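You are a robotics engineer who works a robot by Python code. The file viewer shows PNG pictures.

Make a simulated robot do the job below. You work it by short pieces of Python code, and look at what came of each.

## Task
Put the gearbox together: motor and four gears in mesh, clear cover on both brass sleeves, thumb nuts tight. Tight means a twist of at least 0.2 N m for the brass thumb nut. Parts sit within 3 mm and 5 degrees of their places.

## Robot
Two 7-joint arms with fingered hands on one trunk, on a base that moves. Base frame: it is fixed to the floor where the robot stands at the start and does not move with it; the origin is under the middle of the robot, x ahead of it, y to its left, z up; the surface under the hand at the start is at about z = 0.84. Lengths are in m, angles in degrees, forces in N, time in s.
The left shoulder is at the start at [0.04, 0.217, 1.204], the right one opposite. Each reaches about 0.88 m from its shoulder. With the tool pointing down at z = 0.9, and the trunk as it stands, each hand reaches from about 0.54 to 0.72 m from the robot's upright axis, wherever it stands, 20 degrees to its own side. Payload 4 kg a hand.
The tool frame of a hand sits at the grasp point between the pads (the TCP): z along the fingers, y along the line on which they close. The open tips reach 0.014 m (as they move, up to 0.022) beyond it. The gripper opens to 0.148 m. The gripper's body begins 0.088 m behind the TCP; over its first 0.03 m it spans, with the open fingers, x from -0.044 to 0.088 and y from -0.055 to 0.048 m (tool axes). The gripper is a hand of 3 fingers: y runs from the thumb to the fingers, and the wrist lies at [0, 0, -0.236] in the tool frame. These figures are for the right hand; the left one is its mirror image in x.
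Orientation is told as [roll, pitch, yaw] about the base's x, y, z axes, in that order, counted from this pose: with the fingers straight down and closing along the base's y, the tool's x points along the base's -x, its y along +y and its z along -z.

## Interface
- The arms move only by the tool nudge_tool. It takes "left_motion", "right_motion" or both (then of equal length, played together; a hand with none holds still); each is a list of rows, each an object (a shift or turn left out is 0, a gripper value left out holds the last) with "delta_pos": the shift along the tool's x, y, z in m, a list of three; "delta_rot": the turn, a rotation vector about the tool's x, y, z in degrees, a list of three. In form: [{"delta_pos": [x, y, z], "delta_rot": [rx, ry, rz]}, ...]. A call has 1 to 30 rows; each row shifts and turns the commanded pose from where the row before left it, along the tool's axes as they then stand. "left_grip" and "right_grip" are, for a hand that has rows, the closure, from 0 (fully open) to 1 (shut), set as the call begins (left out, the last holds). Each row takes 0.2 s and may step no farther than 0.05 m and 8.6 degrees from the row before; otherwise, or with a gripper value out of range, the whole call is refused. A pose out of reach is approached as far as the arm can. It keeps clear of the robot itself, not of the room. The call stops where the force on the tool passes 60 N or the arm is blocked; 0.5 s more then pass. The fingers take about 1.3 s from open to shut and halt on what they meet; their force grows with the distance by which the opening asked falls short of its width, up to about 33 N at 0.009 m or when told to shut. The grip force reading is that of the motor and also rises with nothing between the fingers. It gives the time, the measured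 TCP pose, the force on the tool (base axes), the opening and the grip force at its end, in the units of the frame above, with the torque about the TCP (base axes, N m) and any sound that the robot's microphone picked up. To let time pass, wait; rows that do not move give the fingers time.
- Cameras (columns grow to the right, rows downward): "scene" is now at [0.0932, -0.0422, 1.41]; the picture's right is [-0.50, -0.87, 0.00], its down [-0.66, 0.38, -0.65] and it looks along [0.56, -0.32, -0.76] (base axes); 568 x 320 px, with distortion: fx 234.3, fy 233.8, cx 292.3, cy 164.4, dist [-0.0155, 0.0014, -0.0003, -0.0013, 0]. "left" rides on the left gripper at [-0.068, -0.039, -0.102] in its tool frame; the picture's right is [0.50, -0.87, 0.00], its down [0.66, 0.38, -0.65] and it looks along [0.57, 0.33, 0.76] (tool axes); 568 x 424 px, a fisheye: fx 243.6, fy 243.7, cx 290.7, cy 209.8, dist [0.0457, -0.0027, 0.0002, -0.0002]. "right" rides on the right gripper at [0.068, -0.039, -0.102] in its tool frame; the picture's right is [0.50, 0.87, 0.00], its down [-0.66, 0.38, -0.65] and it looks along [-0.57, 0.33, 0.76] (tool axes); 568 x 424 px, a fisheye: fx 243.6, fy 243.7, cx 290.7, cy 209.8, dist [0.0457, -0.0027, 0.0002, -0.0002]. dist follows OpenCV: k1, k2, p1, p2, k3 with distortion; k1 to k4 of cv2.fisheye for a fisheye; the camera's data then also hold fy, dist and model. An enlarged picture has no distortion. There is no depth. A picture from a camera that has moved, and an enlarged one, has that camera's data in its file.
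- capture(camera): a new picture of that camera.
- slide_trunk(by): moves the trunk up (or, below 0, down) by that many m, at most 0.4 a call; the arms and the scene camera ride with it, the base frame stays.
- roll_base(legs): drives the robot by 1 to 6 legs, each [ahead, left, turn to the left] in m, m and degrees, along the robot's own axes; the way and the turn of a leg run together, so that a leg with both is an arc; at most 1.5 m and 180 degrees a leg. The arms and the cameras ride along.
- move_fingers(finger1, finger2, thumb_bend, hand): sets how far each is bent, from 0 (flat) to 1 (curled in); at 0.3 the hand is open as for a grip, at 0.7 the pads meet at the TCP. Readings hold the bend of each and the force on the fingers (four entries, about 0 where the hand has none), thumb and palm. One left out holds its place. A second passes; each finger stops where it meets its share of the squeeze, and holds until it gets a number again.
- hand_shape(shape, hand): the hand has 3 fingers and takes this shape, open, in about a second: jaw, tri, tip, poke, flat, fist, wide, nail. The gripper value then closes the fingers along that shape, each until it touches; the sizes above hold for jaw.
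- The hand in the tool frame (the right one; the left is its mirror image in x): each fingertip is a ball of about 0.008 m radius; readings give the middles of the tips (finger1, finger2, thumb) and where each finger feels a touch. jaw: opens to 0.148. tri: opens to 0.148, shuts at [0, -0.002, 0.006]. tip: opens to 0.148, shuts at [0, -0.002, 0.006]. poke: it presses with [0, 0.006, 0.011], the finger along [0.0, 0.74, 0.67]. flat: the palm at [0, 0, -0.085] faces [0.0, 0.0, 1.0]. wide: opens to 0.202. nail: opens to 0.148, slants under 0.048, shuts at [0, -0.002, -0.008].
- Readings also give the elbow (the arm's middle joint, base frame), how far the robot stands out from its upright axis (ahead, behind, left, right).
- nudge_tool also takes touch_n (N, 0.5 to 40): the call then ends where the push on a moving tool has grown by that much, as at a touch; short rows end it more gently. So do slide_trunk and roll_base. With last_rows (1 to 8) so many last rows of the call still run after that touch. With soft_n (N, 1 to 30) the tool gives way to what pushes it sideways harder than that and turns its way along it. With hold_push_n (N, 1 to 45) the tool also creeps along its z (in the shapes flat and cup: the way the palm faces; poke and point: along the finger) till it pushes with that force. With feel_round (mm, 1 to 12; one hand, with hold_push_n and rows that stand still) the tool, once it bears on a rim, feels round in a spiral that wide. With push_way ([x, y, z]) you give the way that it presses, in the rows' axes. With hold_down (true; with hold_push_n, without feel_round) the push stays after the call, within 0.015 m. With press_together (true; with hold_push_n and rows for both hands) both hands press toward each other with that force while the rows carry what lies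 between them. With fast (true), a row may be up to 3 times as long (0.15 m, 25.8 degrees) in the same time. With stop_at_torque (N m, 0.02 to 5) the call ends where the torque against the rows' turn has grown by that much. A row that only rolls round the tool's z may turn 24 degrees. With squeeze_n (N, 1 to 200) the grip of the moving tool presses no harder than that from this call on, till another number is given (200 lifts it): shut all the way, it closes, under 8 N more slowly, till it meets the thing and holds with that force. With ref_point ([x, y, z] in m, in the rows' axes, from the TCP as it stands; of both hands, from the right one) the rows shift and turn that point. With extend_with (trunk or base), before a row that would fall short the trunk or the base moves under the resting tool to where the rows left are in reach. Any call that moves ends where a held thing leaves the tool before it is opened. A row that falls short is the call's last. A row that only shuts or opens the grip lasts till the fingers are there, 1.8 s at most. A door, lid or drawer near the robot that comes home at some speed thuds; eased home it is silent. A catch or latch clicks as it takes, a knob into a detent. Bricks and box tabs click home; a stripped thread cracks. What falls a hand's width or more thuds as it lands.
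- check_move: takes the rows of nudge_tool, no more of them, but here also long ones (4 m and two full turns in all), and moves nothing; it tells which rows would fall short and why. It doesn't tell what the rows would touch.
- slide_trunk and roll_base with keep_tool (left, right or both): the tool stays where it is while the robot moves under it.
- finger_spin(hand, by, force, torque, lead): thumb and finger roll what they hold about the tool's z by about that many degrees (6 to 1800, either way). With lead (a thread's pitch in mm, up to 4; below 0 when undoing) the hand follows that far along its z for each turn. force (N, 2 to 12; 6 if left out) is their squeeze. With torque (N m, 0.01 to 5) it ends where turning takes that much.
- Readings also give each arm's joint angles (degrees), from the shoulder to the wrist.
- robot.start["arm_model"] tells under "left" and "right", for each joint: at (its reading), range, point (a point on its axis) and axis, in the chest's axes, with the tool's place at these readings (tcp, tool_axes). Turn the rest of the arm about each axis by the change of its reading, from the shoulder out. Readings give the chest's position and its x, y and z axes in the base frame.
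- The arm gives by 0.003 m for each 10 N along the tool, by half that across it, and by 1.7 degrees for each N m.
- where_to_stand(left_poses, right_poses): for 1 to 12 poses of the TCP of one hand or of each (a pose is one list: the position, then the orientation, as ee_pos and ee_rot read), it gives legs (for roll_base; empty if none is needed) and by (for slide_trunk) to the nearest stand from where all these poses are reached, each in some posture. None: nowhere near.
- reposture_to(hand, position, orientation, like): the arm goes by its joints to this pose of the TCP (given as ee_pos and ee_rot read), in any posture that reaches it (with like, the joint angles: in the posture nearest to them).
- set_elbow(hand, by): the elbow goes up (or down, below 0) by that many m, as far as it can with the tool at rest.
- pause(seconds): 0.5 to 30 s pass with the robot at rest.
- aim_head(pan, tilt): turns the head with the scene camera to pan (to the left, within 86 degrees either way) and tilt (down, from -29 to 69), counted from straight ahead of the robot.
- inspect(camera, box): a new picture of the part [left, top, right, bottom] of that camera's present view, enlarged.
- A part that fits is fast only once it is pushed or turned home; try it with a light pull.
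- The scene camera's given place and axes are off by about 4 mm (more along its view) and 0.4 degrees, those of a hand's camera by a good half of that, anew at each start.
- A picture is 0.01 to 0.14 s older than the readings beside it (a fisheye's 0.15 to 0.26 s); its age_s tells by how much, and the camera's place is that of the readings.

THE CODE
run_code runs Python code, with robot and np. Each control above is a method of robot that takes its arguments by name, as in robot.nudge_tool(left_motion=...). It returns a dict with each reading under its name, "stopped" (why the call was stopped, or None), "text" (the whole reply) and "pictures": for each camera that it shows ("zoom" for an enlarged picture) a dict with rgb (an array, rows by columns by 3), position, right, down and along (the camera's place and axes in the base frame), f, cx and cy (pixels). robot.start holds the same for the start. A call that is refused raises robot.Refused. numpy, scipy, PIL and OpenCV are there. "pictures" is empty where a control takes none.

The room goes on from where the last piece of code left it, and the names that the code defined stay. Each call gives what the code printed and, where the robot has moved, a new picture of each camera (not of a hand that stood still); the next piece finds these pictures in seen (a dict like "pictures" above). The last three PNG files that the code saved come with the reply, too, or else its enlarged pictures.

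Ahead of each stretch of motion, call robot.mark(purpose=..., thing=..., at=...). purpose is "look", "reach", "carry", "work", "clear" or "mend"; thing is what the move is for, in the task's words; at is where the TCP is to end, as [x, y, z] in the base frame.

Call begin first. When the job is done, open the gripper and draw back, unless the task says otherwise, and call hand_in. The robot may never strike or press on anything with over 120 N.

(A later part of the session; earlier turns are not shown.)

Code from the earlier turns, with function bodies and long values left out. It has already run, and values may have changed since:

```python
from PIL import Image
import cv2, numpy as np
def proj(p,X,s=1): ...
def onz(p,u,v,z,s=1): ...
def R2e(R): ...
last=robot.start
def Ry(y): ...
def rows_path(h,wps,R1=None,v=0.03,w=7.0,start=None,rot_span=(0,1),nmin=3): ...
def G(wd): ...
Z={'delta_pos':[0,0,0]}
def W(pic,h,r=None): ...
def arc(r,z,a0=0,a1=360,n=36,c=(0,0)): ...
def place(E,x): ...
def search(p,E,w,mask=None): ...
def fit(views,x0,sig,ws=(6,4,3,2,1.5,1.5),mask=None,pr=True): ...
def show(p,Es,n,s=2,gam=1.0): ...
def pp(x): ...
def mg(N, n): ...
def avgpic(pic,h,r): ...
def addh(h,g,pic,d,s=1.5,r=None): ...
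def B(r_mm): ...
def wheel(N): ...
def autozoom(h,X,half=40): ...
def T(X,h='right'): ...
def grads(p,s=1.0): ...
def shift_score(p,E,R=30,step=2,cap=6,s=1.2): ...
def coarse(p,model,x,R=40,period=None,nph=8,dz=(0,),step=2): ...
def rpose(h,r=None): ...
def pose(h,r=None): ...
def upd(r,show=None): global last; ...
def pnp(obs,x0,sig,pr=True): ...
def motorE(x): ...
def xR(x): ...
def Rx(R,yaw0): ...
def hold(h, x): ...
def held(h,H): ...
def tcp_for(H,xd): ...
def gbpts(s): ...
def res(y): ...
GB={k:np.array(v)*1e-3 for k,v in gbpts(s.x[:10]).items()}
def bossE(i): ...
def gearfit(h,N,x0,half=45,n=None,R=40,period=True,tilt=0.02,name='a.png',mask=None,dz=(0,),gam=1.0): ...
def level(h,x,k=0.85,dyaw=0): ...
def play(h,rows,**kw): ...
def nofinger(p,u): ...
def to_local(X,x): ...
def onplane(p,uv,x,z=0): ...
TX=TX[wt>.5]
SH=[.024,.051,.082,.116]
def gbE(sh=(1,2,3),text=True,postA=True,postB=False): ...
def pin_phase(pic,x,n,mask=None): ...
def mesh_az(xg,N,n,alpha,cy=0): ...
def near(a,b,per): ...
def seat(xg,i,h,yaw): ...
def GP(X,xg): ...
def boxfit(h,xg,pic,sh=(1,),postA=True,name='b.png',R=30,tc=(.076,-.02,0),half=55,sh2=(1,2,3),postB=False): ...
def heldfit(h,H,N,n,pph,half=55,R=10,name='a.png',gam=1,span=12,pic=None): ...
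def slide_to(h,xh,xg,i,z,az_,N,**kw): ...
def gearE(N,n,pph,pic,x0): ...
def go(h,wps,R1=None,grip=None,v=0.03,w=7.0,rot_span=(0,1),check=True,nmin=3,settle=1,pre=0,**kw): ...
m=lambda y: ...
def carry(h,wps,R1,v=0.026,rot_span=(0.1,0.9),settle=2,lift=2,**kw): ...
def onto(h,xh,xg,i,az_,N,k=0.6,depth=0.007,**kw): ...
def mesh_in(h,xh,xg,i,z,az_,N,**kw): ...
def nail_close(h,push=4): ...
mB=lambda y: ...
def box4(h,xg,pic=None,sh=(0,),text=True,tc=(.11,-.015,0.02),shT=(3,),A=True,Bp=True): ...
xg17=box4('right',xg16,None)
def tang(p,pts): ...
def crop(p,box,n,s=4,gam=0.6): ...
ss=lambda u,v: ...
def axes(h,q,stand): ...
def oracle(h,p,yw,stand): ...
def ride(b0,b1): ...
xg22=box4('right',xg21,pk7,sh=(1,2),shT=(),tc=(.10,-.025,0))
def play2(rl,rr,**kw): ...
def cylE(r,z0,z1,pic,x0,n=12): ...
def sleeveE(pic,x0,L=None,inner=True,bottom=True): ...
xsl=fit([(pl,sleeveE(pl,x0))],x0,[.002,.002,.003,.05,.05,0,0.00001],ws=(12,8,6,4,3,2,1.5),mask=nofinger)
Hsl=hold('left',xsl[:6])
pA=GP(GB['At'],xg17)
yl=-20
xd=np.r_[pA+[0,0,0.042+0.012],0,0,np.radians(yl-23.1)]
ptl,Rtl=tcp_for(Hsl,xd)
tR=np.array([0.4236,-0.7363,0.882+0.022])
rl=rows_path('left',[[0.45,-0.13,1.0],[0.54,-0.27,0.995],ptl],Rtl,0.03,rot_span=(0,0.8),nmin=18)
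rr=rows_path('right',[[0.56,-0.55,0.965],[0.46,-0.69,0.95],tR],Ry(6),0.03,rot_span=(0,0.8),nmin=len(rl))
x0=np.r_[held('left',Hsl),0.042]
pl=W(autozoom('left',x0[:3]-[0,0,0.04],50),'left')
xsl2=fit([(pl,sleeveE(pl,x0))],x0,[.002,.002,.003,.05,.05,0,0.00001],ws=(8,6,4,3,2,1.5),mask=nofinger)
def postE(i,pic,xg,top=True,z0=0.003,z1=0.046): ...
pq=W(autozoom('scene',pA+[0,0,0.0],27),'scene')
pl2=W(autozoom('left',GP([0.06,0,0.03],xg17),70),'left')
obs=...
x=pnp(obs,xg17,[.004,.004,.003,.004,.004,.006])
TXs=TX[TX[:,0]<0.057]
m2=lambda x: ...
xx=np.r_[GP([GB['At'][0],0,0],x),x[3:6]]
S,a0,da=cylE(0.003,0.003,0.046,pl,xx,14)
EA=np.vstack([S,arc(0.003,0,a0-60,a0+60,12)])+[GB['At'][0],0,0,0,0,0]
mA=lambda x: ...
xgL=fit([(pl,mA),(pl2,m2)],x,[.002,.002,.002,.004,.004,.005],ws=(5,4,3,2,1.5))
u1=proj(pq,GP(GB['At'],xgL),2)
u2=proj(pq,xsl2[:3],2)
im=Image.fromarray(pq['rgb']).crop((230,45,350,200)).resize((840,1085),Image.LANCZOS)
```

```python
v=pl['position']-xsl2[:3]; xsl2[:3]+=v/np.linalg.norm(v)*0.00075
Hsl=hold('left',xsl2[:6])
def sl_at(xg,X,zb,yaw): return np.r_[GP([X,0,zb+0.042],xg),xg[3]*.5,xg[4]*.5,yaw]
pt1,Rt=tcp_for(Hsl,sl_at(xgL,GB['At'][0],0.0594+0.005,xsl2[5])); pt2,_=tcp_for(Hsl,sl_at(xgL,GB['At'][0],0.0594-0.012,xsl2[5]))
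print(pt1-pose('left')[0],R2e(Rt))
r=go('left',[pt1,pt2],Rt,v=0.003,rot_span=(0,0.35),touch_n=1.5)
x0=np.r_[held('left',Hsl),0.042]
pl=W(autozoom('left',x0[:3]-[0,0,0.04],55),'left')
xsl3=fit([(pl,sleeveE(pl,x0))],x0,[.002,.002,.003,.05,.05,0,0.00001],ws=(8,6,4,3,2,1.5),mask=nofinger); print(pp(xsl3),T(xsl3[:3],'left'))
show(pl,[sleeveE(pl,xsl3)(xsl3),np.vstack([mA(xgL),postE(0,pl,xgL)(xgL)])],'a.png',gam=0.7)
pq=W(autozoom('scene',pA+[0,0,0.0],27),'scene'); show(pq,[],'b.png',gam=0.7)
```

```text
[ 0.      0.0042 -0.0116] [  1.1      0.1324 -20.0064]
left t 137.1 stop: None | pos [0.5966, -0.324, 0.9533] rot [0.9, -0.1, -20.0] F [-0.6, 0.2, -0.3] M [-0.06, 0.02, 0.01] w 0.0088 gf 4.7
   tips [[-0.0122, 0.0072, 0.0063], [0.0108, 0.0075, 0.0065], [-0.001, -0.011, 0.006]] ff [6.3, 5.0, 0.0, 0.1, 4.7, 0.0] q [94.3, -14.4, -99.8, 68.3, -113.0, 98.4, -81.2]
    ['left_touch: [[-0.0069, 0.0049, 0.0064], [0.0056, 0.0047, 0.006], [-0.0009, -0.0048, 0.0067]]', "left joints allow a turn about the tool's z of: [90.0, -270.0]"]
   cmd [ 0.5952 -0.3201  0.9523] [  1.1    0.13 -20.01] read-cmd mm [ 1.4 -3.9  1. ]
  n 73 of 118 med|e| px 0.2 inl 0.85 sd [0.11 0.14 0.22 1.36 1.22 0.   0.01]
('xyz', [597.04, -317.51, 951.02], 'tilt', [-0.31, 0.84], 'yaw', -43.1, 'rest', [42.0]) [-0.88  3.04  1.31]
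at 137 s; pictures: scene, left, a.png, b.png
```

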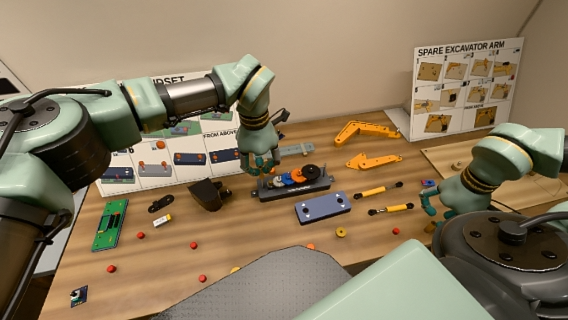

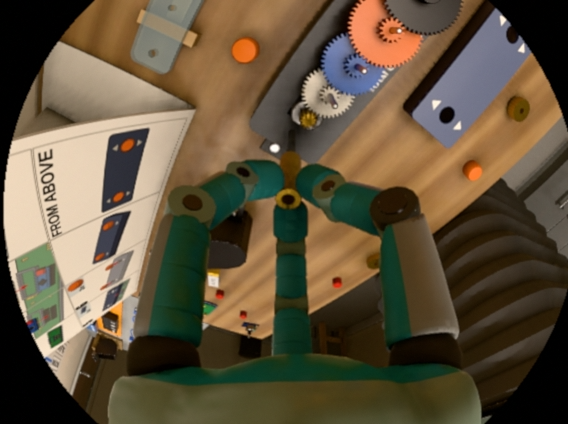

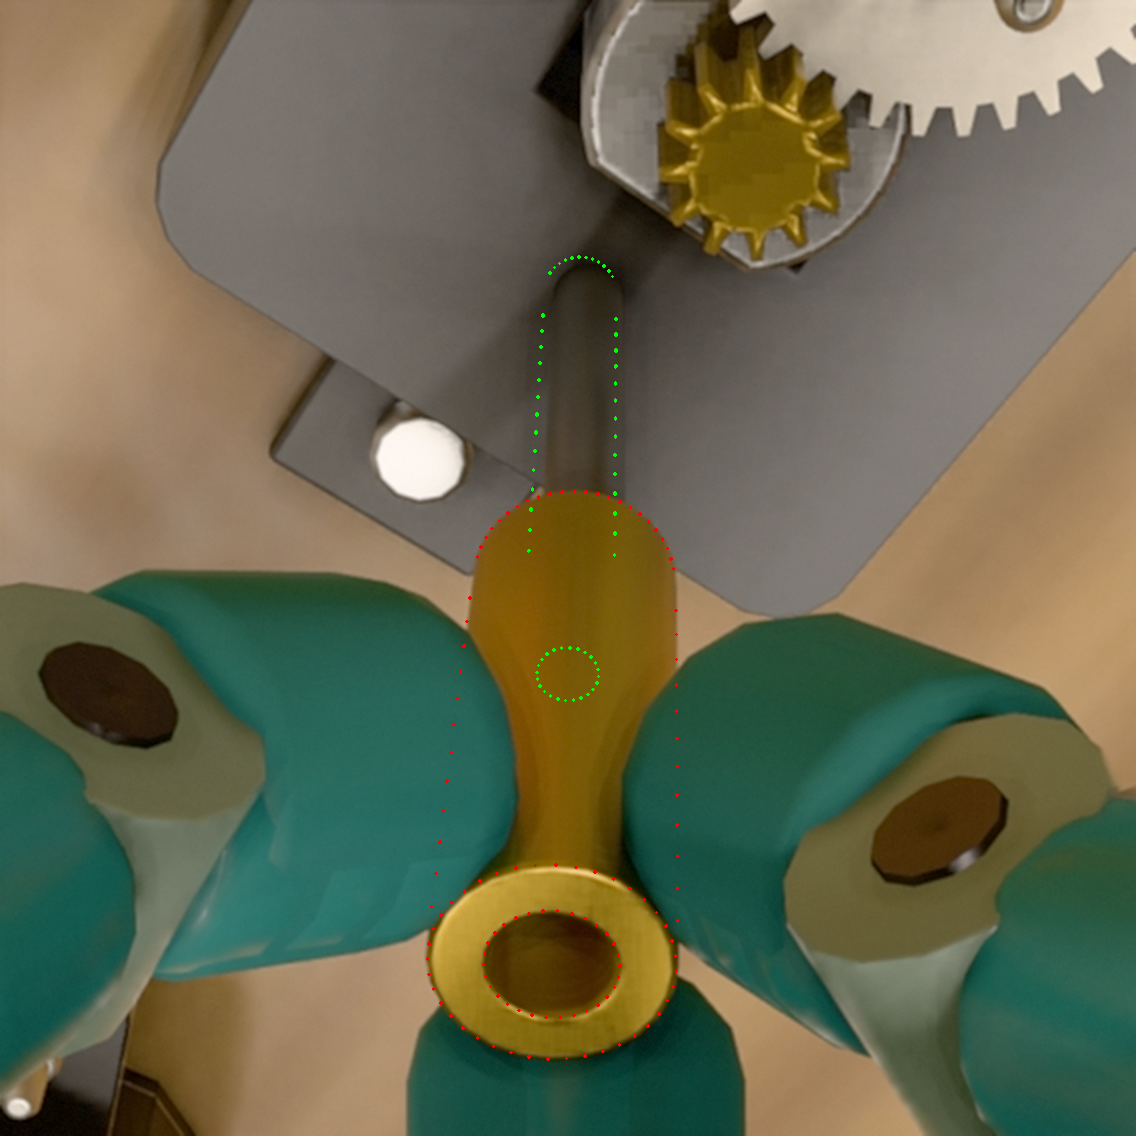

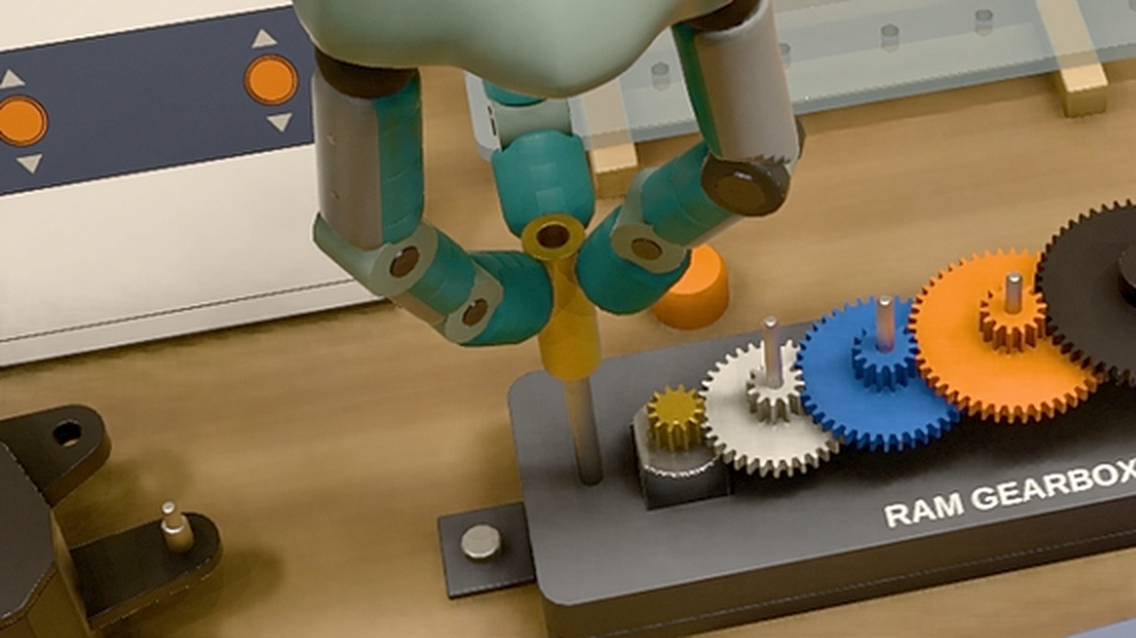

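```python
p,R=pose('left'); rt=np.array(pl['right']); rt[2]=0
Hsl=hold('left',xsl3[:6]); zb=to_local(GP([0,0,-0.042],xsl3),xgL)[2]; print(zb)
tg=p+rt*0.0006-[0,0,zb+0.0005]
r=go('left',[p+rt*0.0006-[0,0,0.01],tg],v=0.0055,touch_n=2.5,settle=0)
pl=W(autozoom('left',held('left',Hsl)[:3]-[0,0,0.02],55),'left'); show(pl,[mA(xgL)],'a.png',gam=0.7)
pq=W(autozoom('scene',pA-[0,0,0.02],27),'scene'); show(pq,[],'b.png',gam=0.7)
pr_=W(autozoom('right',[0.4236,-0.7363,0.865],45),'right'); show(pr_,[],'c.png',gam=0.8)
```

```text
0.046765102265757884
left t 139.9 stop: None | pos [0.5956, -0.3237, 0.9071] rot [0.9, -0.1, -20.0] F [-1.0, 0.5, 1.5] M [0.01, 0.01, -0.01] w 0.0085 gf 5.4
   tips [[-0.0122, 0.0072, 0.0063], [0.0108, 0.0075, 0.0065], [-0.001, -0.011, 0.006]] ff [6.4, 5.9, 0.0, 0.1, 4.3, 0.1] q [89.5, -15.0, -102.4, 67.1, -115.0, 94.5, -79.4]
    ['left_touch: [[-0.0073, 0.0051, 0.0063], [0.0062, 0.0052, 0.0057], [-0.0015, -0.0046, 0.0057]]', "left joints allow a turn about the tool's z of: [90.0, -270.0]"]
   cmd [ 0.5947 -0.3205  0.905 ] [  1.1    0.13 -20.01] read-cmd mm [ 0.9 -3.2  2.1]
at 140 s; pictures: scene, left, a.png, b.png, c.png
```

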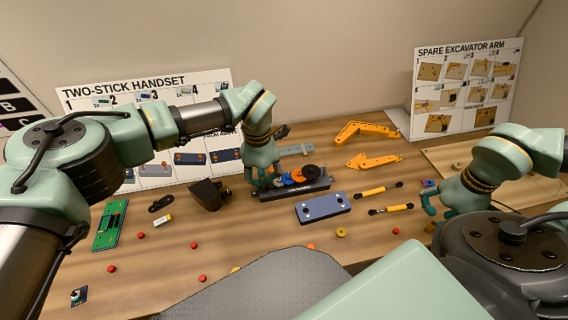

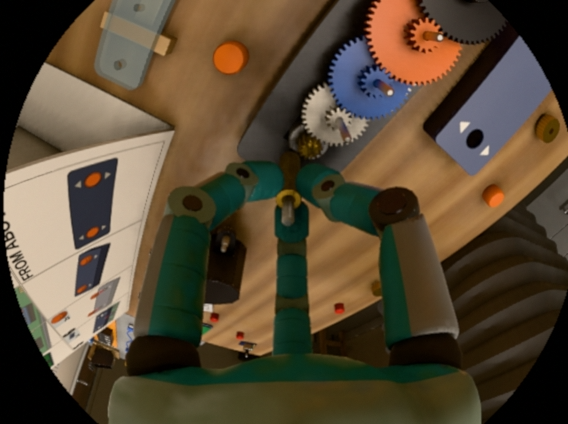

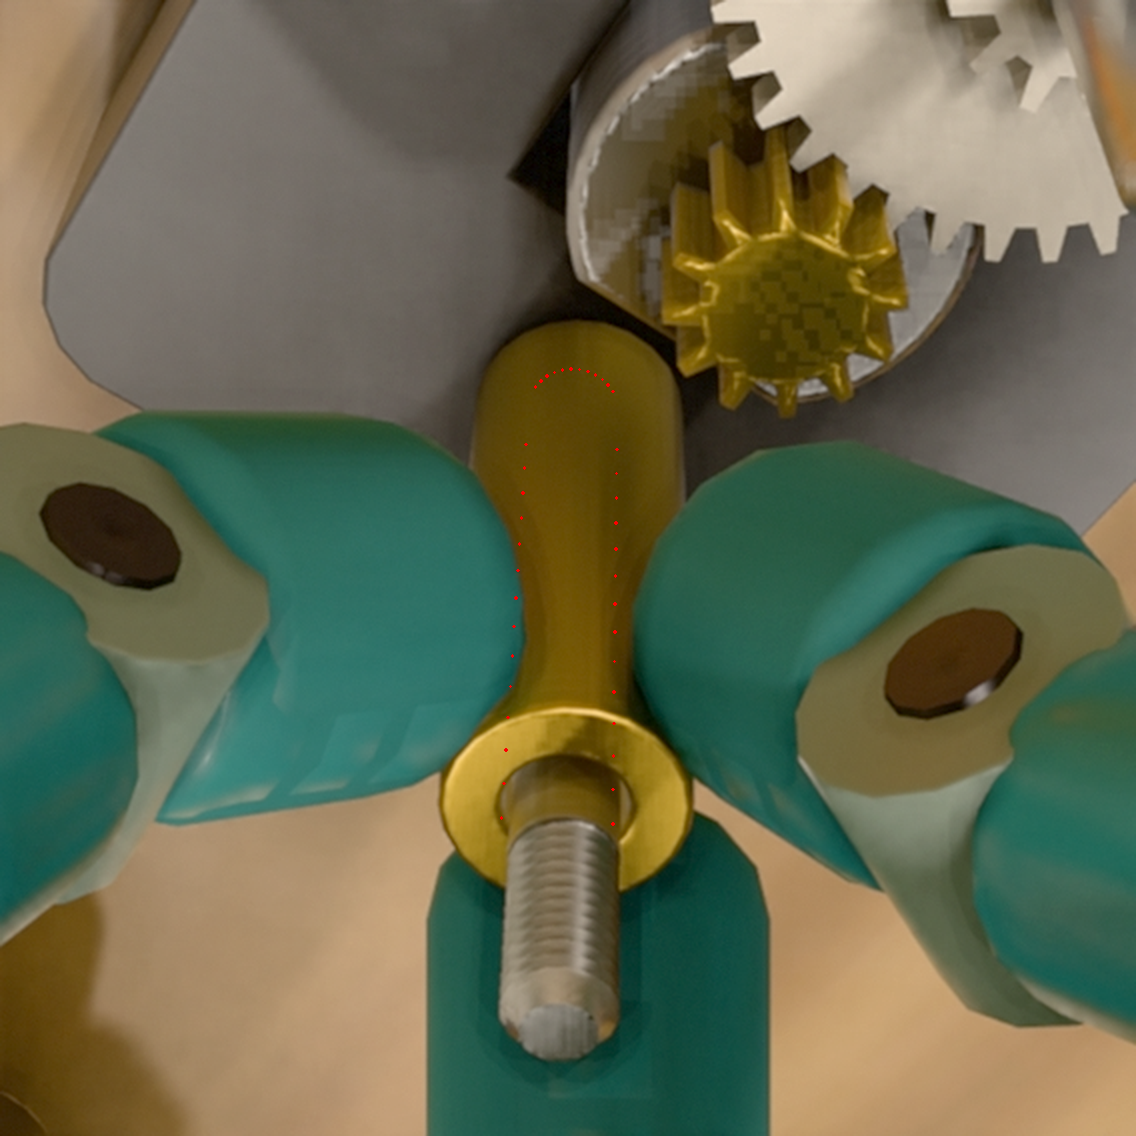

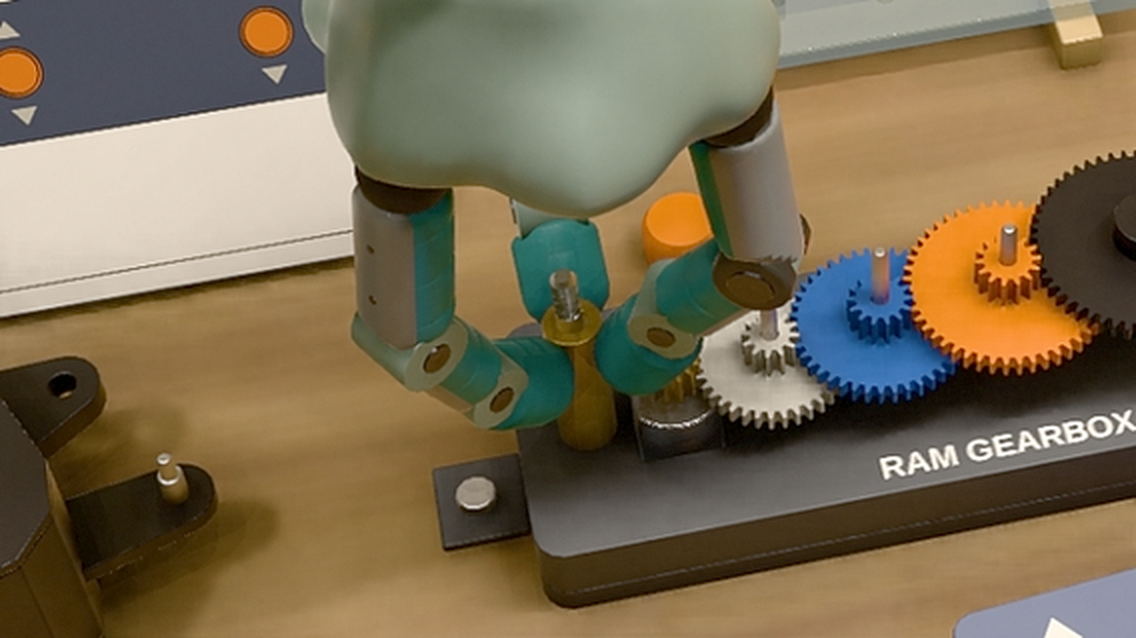

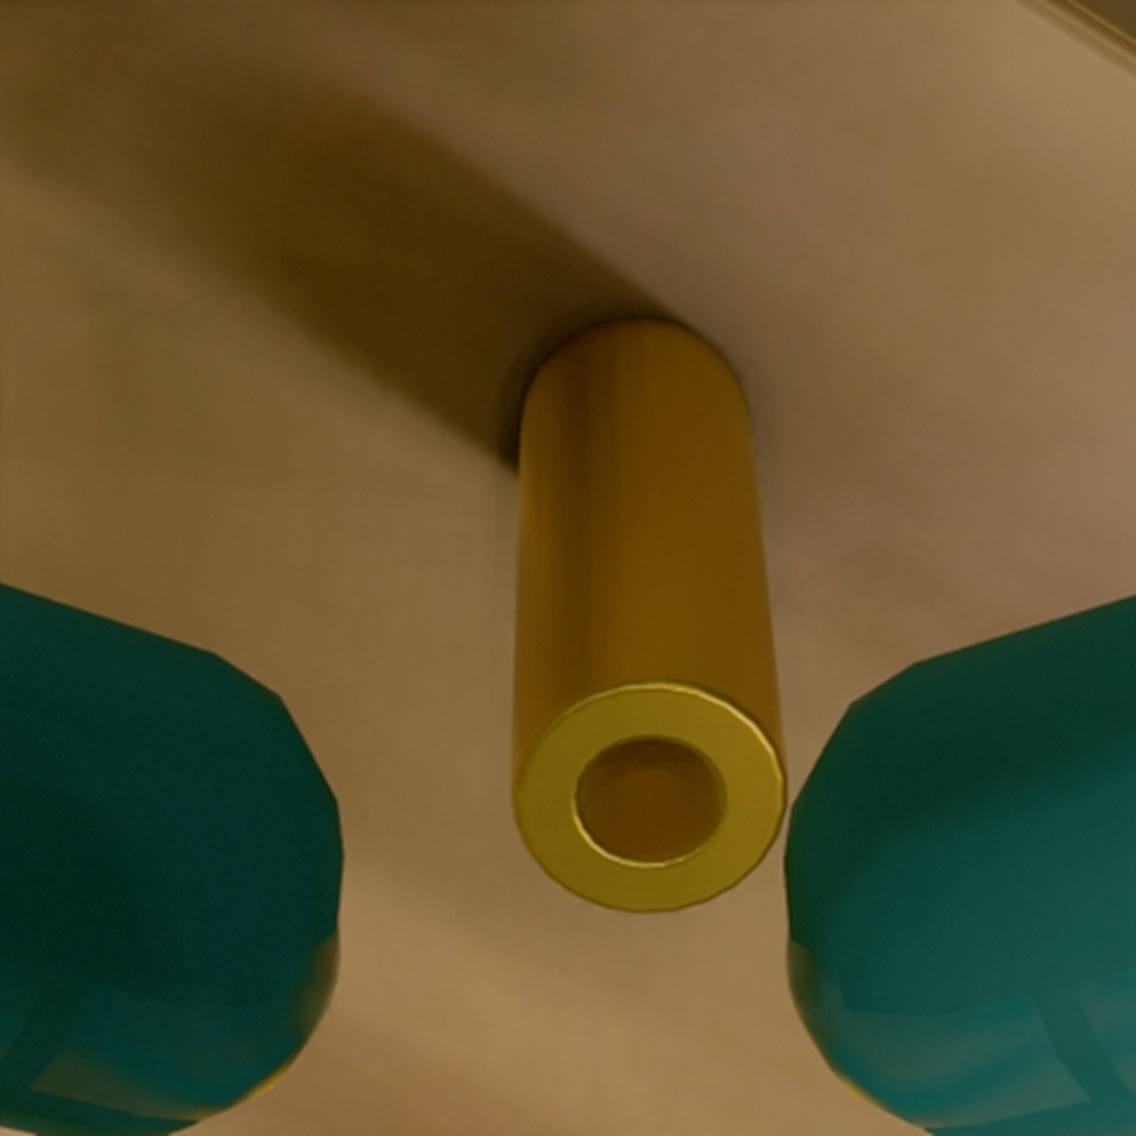

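```python
top=onz(pr_,650,797,0.883,2); x0=np.r_[top,0,0,0,0.042]
xsr=fit([(pr_,sleeveE(pr_,x0))],x0,[.002,.002,.003,.003,.003,0,0.002],ws=(8,6,4,3,2,1.5),mask=nofinger); print(pp(xsr),T(xsr[:3],'right'))
show(pr_,sleeveE(pr_,xsr)(xsr),'a.png',1)
n1=np.array([0.3762,-0.2495,0.841])
p,R=pose('left')
for yw in (-7,-30,15):
    rows=rows_path('left',[p+[0,0,0.06],[0.50,-0.27,0.98],[0.40,-0.25,0.93],n1],Ry(yw),0.04)
    print(yw,len(rows),robot.check_move(left_motion=rows)['text'])
print(last['robot extent'] if 'robot extent' in last else {k:v for k,v in last.items() if 'out' in k or 'ahead' in k})
```

```text
n 114 of 118 med|e| px 0.24 inl 0.83 sd [0.09 0.07 0.18 1.85 2.16 0.   0.28]
('xyz', [422.84, -731.75, 883.11], 'tilt', [-0.05, 0.06], 'yaw', 0.0, 'rest', [43.38]) [ 0.28  4.6  20.89]
-7 16 every row is in reach
left fingertips at the last pose, as now bent (base frame): [[0.39, -0.248, 0.836], [0.367, -0.245, 0.836], [0.376, -0.264, 0.836]]
-30 16 every row is in reach
left fingertips at the last pose, as now bent (base frame): [[0.391, -0.253, 0.836], [0.371, -0.241, 0.835], [0.372, -0.262, 0.835]]
15 16 every row is in reach
left fingertips at the last pose, as now bent (base frame): [[0.387, -0.243, 0.836], [0.365, -0.249, 0.836], [0.38, -0.264, 0.836]]
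{"left joints allow a turn about the tool's z of": [90.0, -270.0], 'stands out': [0.518, 0.276, 0.281, 0.615]}
at 140 s; pictures: scene, a.png
```

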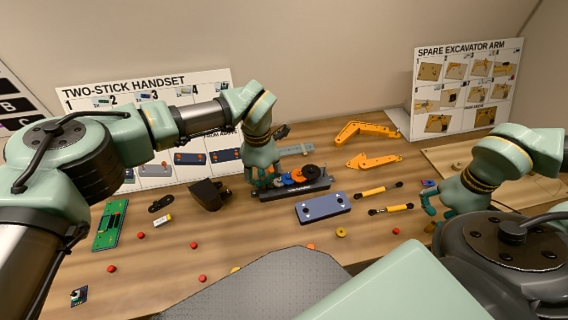

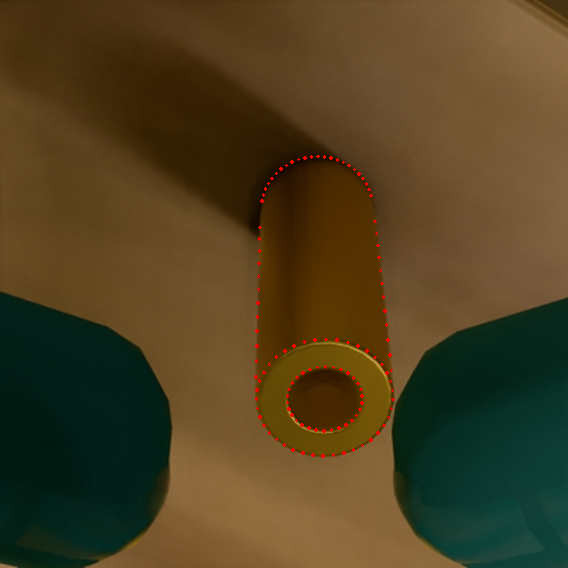

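```python
p,R=pose('left')
rl=[Z]+rows_path('left',[p+[0,0,0.045],[0.55,-0.30,0.975],[0.44,-0.25,0.96]],Ry(-7),0.028,rot_span=(0.3,1))
tR=xsr[:3]-[0,0,0.0045+0.0085]; pr0=pose('right')[0]
rr=rows_path('right',[np.r_[tR[:2],pr0[2]-0.012],tR],None,0.007)
print(len(rl),len(rr))
robot.mark(purpose='reach',thing='brass sleeve',at=tR.tolist())
r=play2(rl,rr,left_grip=G(0.022))
pr_=W(autozoom('right',xsr[:3]-[0,0,0.015],55),'right')
xsr2=fit([(pr_,sleeveE(pr_,xsr))],xsr,[.002,.002,.002,.003,.003,0,0.0005],ws=(12,8,6,4,3,2,1.5),mask=nofinger); print(pp(xsr2),T(xsr2[:3],'right'))
show(pr_,sleeveE(pr_,xsr2)(xsr2),'a.png',2)
```

```text
14 7
left t 143.1 stop: None | pos [0.4398, -0.2545, 0.9614] rot [-0.1, 0.0, -7.2] F [-0.1, -0.5, 0.0] M [-0.01, 0.01, 0.0] w 0.0209 gf 0.0
   tips [[-0.0161, 0.0107, 0.0058], [0.0165, 0.0097, 0.0058], [-0.0004, -0.0193, 0.0061]] ff [0.0, 0.1, 0.0, 0.0, 0.0, 0.0] q [93.9, 6.2, -95.7, 116.1, -120.0, 100.5, -41.7]
    ["left joints allow a turn about the tool's z of: [140.0, -240.0]", "right joints allow a turn about the tool's z of: [110.0, -360.0]"]
   cmd [ 0.44 -0.25  0.96] [ 0.  0. -7.] read-cmd mm [-0.2 -4.5  1.4]
right t 143.1 stop: None | pos [0.4247, -0.7349, 0.8683] rot [0.0, -0.3, 6.1] F [0.0, -1.1, 1.0] M [-0.03, 0.0, -0.01] w 0.0233 gf 0.1
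   tips [[0.0155, 0.01, -0.0081], [-0.0174, 0.0103, -0.0079], [0.0001, -0.019, -0.0076]] ff [0.1, 0.0, 0.0, 0.1, 0.0, 0.1] q [61.2, 115.6, -99.9, 137.7, -128.7, 66.8, 115.9]
    ["left joints allow a turn about the tool's z of: [140.0, -240.0]", "right joints allow a turn about the tool's z of: [110.0, -360.0]"]
   cmd [ 0.4228 -0.7318  0.8701] [0. 0. 6.] read-cmd mm [ 1.9 -3.1 -1.8]
  n 96 of 118 med|e| px 0.43 inl 0.76 sd [0.12 0.09 0.19 1.94 2.23 0.   0.25]
('xyz', [422.7, -732.18, 884.49], 'tilt', [-0.19, 0.06], 'yaw', 0.0, 'rest', [43.48]) [  0.19  -0.41 -14.38]
at 143 s; pictures: scene, right, left, a.png
```

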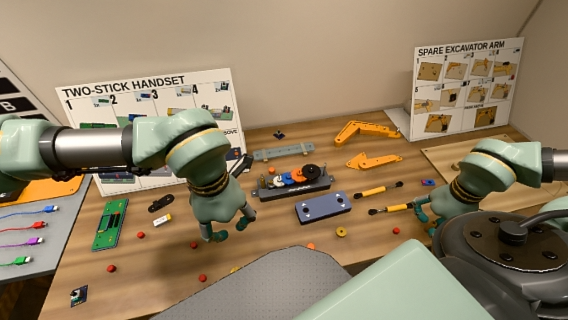

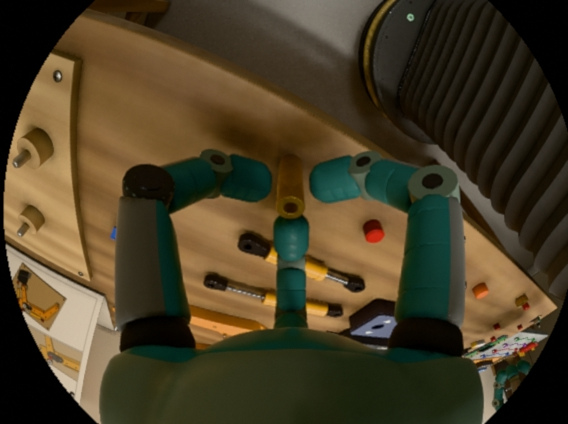

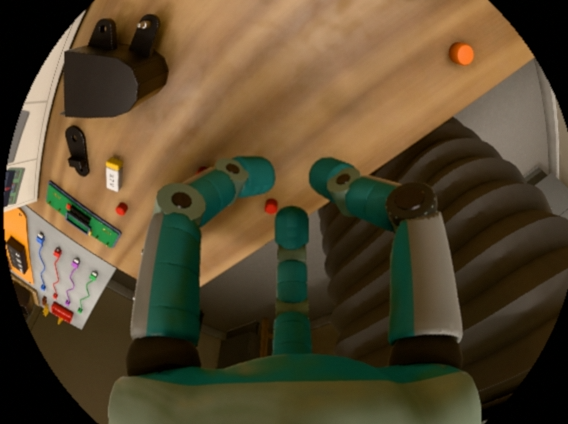

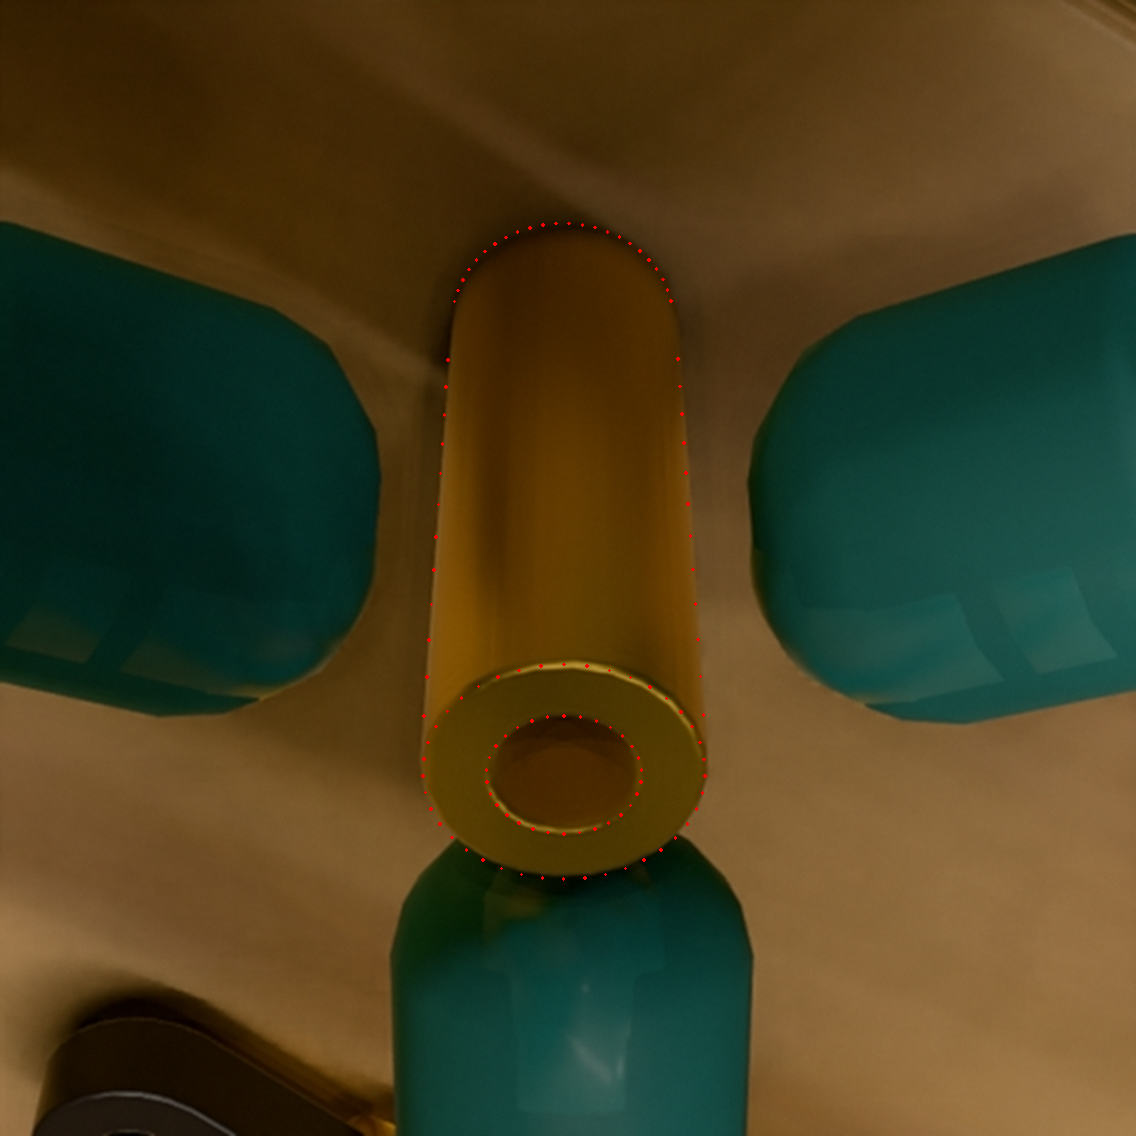

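```python
p,R=pose('right')
r=play('right',[{'delta_pos':[0,0,-0.001]},Z,Z,Z],right_grip=1.0,squeeze_n=5)
pr_=W(autozoom('right',xsr[:3]-[0,0,0.015],55),'right')
xsr3=fit([(pr_,sleeveE(pr_,xsr2))],xsr2,[.002,.002,.002,.03,.03,0,0.00001],ws=(12,8,6,4,3,2,1.5),mask=nofinger); print(pp(xsr3),T(xsr3[:3],'right'))
show(pr_,sleeveE(pr_,xsr3)(xsr3),'a.png',2)
```

```text
right t 144.5 stop: None | pos [0.4254, -0.7365, 0.8686] rot [0.0, -0.3, 6.1] F [-0.1, -0.3, -0.6] M [0.01, -0.02, 0.03] w 0.0115 gf 3.9
   tips [[0.0107, 0.0055, -0.0083], [-0.0109, 0.0066, -0.0081], [0.0, -0.0146, -0.0086]] ff [3.0, 2.5, 0.0, 0.1, 2.6, 0.0] q [61.1, 115.7, -99.6, 137.6, -128.4, 66.9, 115.6]
    ['right_mean force: [-0.04, -0.13, 0.06]', 'right_touch: [[0.0055, 0.0034, -0.0077], [-0.0057, 0.0023, -0.0076], [-0.0003, -0.0077, -0.0093]]', "right joints allow a turn about the tool's z of: [110.0, -360.0]"]
   cmd [ 0.4228 -0.7318  0.8711] [0. 0. 6.] read-cmd mm [ 2.6 -4.7 -2.5]
  n 76 of 118 med|e| px 0.42 inl 0.78 sd [0.15 0.11 0.22 1.33 1.64 0.   0.01]
('xyz', [423.22, -732.45, 885.0], 'tilt', [0.23, 0.84], 'yaw', 0.0, 'rest', [43.48]) [ -0.31  -0.74 -13.89]
at 144 s; pictures: scene, right, a.png
```

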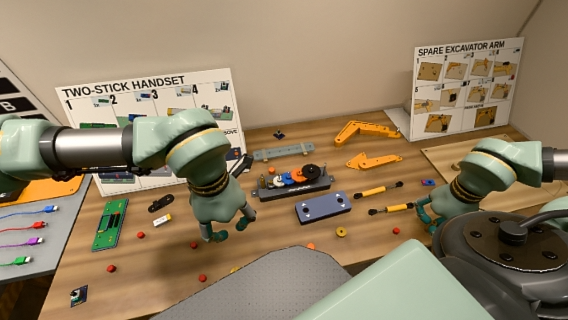

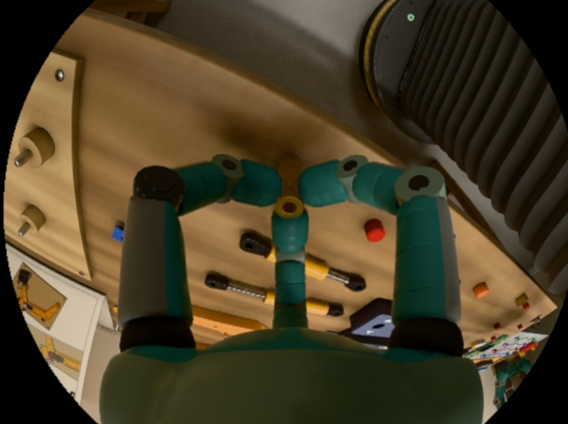

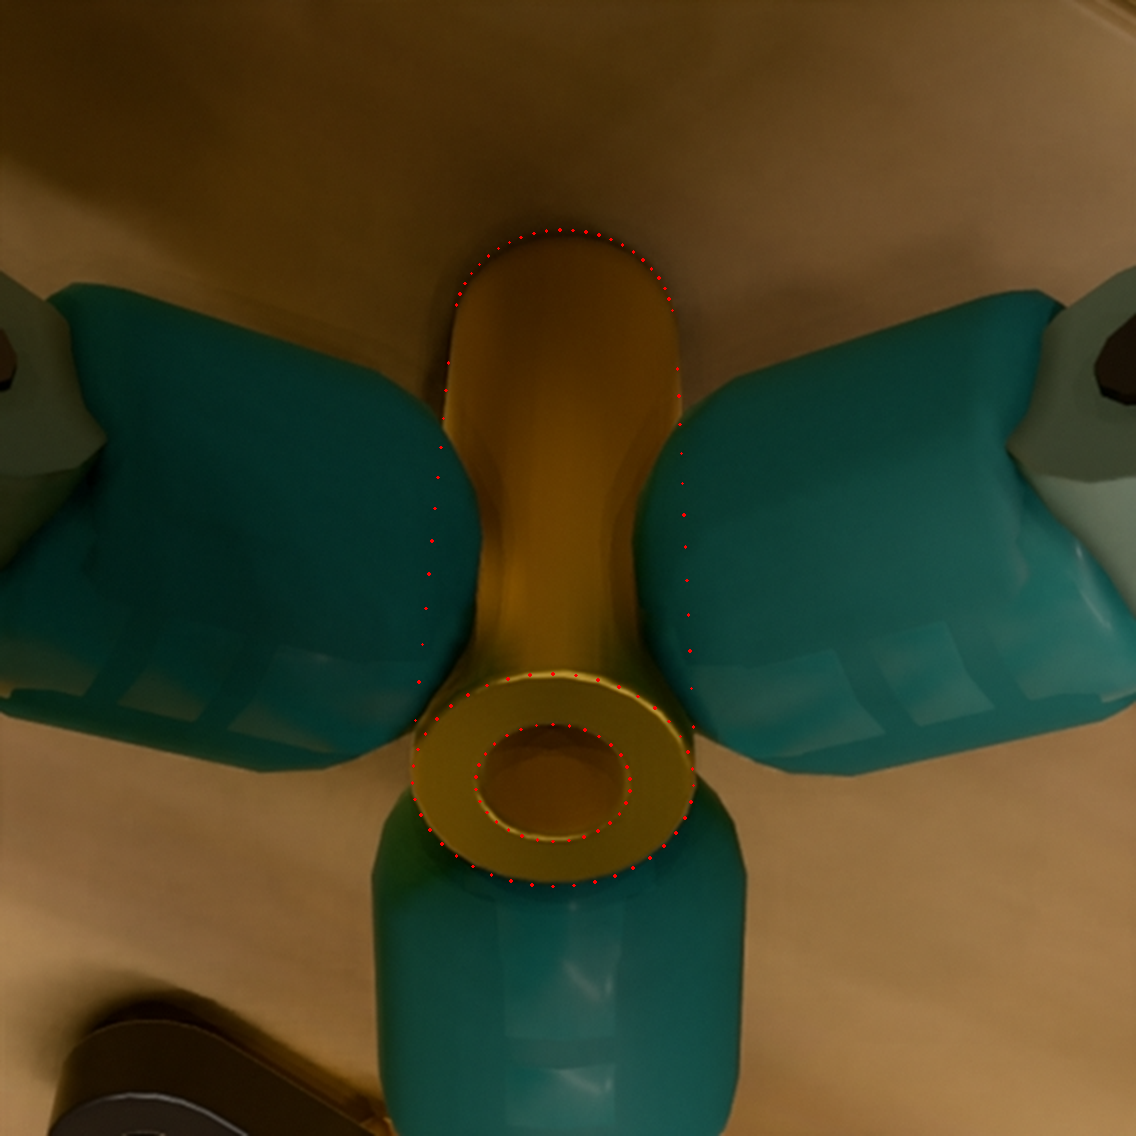

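```python
Hsr=hold('right',xsr3[:6]); L=0.0432
def sl_at(xg,X,zb,yaw): return np.r_[GP([X,0,zb+L],xg),xg[3]*.5,xg[4]*.5,yaw]
pt,Rt=tcp_for(Hsr,sl_at(xg22,0.156,0.0594+0.012,xsr3[5])); print(pt,R2e(Rt))
robot.mark(purpose='carry',thing='brass sleeve',at=(pt-[0,0,0.068]).tolist())
r=carry('right',[[0.435,-0.715,0.925],[0.52,-0.61,0.975],[0.59,-0.525,0.978],pt],Ry(6))
x0=np.r_[held('right',Hsr),L]
pr_=W(autozoom('right',x0[:3]-[0,0,0.04],55),'right')
xsr4=fit([(pr_,sleeveE(pr_,x0))],x0,[.002,.002,.002,.05,.05,0,0.00001],ws=(12,8,6,4,3,2,1.5),mask=nofinger); print(pp(xsr4),T(xsr4[:3],'right'))
show(pr_,[sleeveE(pr_,xsr4)(xsr4),postE(1,pr_,xg22)(xg22)],'a.png',2,0.7)
pq=W(autozoom('scene',GP([.156,0,.05],xg22),27),'scene'); show(pq,[sleeveE(pq,xsr4)(xsr4),postE(1,pq,xg22)(xg22)],'b.png',gam=0.7)
```

```text
[ 0.6157 -0.4963  0.9654] [-0.2166 -0.7342  6.0009]
right t 149.7 stop: None | pos [0.6152, -0.4988, 0.9639] rot [0.0, -0.3, 6.1] F [0.0, -0.1, -0.3] M [0.01, 0.03, 0.01] w 0.0119 gf 3.5
   tips [[0.0107, 0.0055, -0.0083], [-0.0121, 0.0049, -0.0091], [0.0, -0.0146, -0.0086]] ff [2.1, 2.0, 0.0, 0.0, 2.7, 0.0] q [70.4, 65.0, -65.4, 119.0, -137.6, 123.8, 115.6]
    ['right_mean force: [-0.07, -0.08, -0.05]', 'right_touch: [[0.0064, 0.0029, -0.0081], [-0.0053, 0.0018, -0.0093], [-0.0003, -0.0079, -0.0099]]', "right joints allow a turn about the tool's z of: [80.0, -300.0]"]
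   cmd [ 0.6157 -0.4963  0.9654] [0. 0. 6.] read-cmd mm [-0.5 -2.5 -1.5]
  n 72 of 118 med|e| px 0.44 inl 0.71 sd [0.15 0.11 0.22 1.43 1.54 0.   0.01]
('xyz', [617.1, -496.56, 978.07], 'tilt', [1.87, 0.03], 'yaw', 0.0, 'rest', [43.2]) [ -1.39  -0.42 -12.65]
at 150 s; pictures: scene, right, a.png, b.png
```

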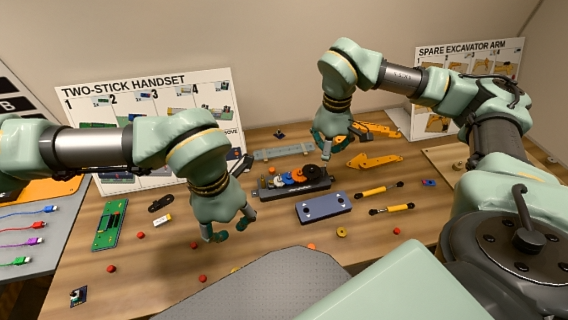

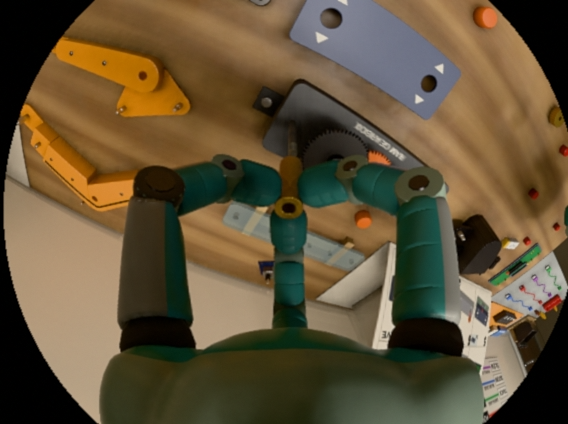

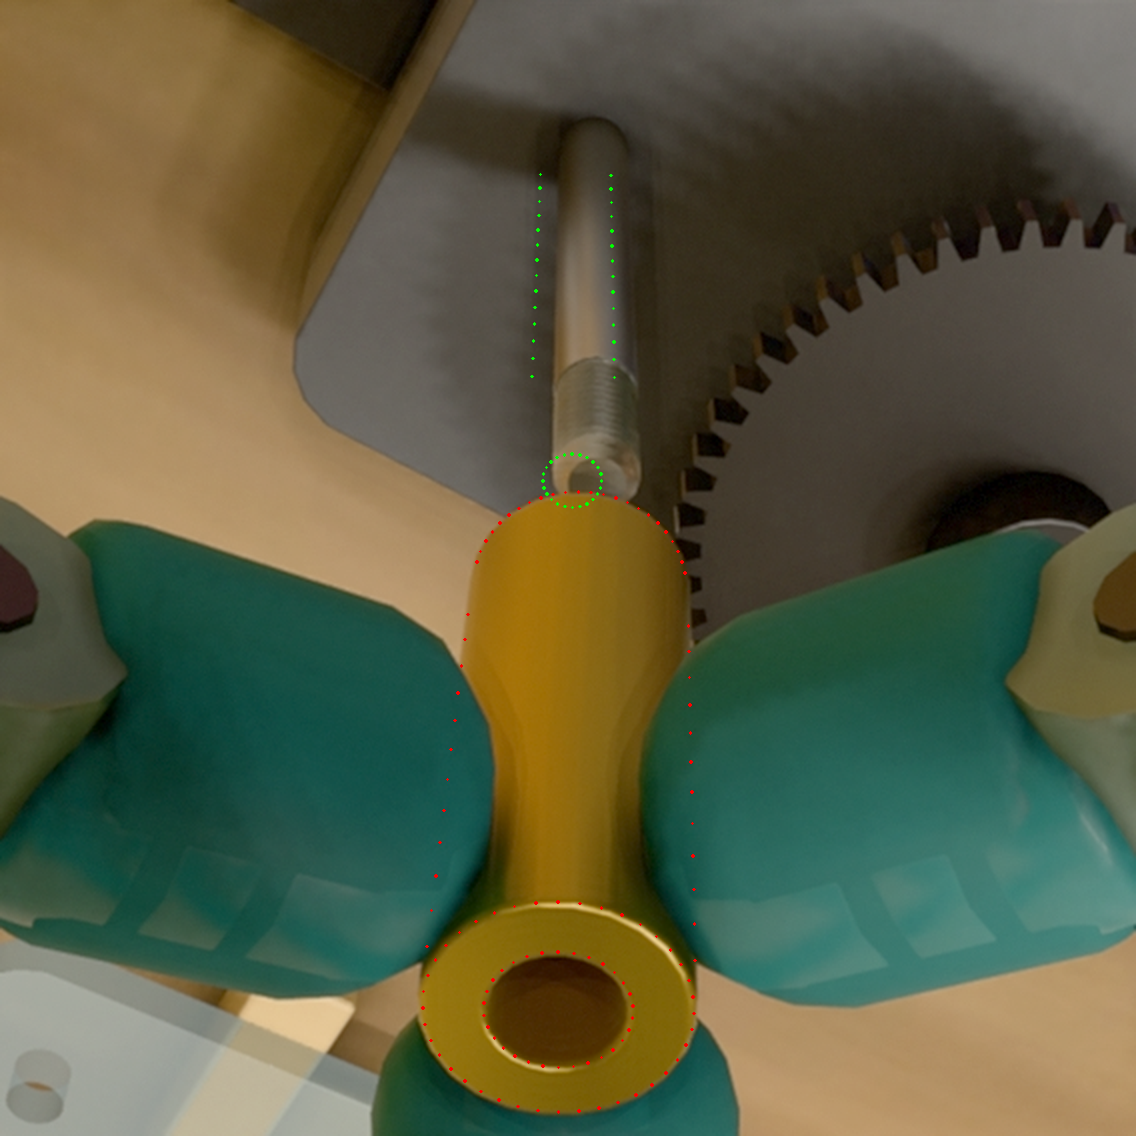

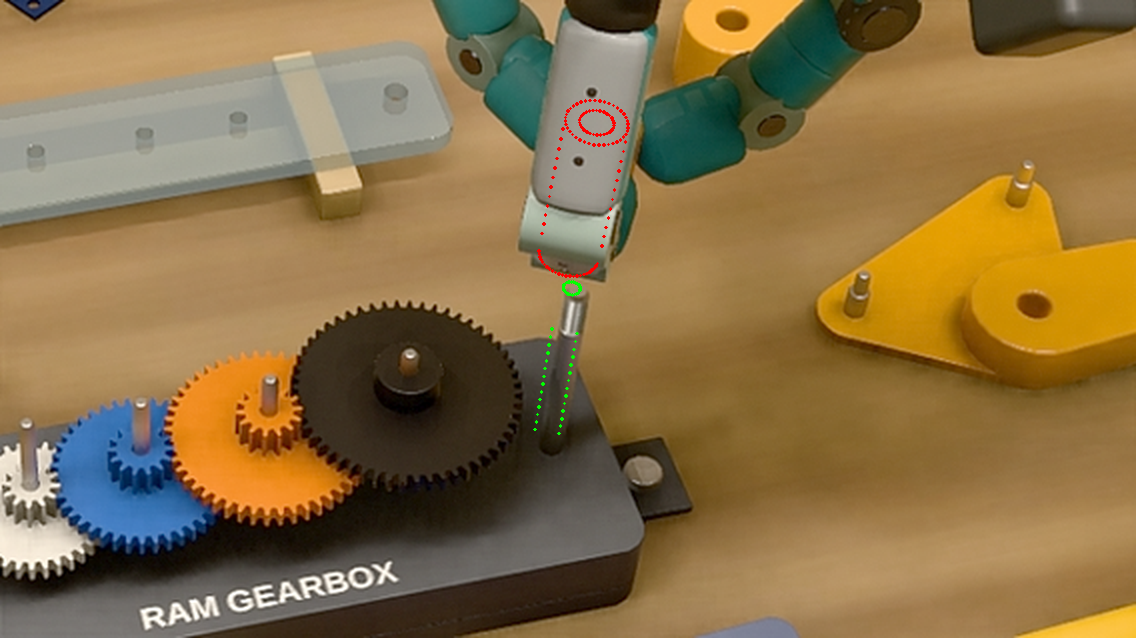

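```python
pT=W(autozoom('right',GP([.09,-.028,0],xg22),40),'right'); mT=gbE((),True,False)
x=coarse(pT,mT,xg22,30)
xx=np.r_[GP([.156,0,0],x),x[3:6]]; S,a0,da=cylE(0.003,0.003,0.046,pr_,xx,14); EB=np.vstack([S,arc(0.003,0,a0-60,a0+60,12),arc(0.002,0.0594,a0-90,a0+90,12)])+[.156,0,0,0,0,0]
mB=lambda x: place(EB,x)
xgR=fit([(pT,mT),(pr_,mB)],x,[.002,.002,.002,.003,.003,.004],ws=(8,6,4,3,2,1.5),mask=nofinger); print(pp(xgR))
# sleeve: slide along the ray so that its axis passes the chuck's middle
def chuck_fix(h,xs,pic,zc=-0.0085,c=(-0.0001,-0.0003)):
    p,R=pose(h); o=pic['position']; best=(9,)
    for k in np.linspace(0.96,1.04,161):
        t=o+(xs[:3]-o)*k; ax=xR(xs)[:,2]; tl=R.T@(t-p); al=R.T@ax; q=tl+al*(zc-tl[2])/al[2]; e=np.hypot(q[0]-c[0],q[1]-c[1])
        if e<best[0]: best=(e,k,t)
    print('scale',round(best[1],4),'miss',round(best[0]*1000,2)); return best[2]
t=chuck_fix('right',xsr4,pr_); print(T(t))
x0=xsr4.copy(); x0[:3]=t
xsr5=fit([(pr_,sleeveE(pr_,x0))],x0,[.00005,.00005,.00005,.05,.05,0,0.00001],ws=(4,3,2,1.5),mask=nofinger); print(pp(xsr5),T(xsr5[:3],'right'))
for xs_ in (xsr4,xsr5): print('bottom',to_local(GP([0,0,-L],xs_),xgR)*1000,'top',to_local(xs_[:3],xgR)*1000)
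show(pr_,[sleeveE(pr_,xsr5)(xsr5),mB(xgR),wheel(54)(seat(xgR,3,0.0335,1.68))],'a.png',2,0.7); show(pT,mT(xgR),'b.png',1,0.7)
```

```text
n 272 of 278 med|e| px 0.16 inl 0.96 sd [0.05 0.07 0.09 0.75 1.22 0.59]
('xyz', [597.5, -340.61, 866.44], 'tilt', [0.06, 0.16], 'yaw', -83.87, 'rest', [])
scale 0.9845 miss 0.59
[ -0.34  -1.01 -14.07]
  n 75 of 118 med|e| px 0.41 inl 0.75 sd [0.05 0.05 0.08 1.01 0.86 0.   0.01]
('xyz', [616.13, -497.31, 979.79], 'tilt', [2.17, -0.33], 'yaw', 0.0, 'rest', [43.2]) [ -0.35  -1.06 -14.37]
bottom [155.6617   2.7982  68.6792] top [157.0052   2.5572 111.8577]
bottom [156.1025   2.0454  70.404 ] top [157.6397   1.5083 113.5733]
at 150 s; pictures: a.png, b.png
```

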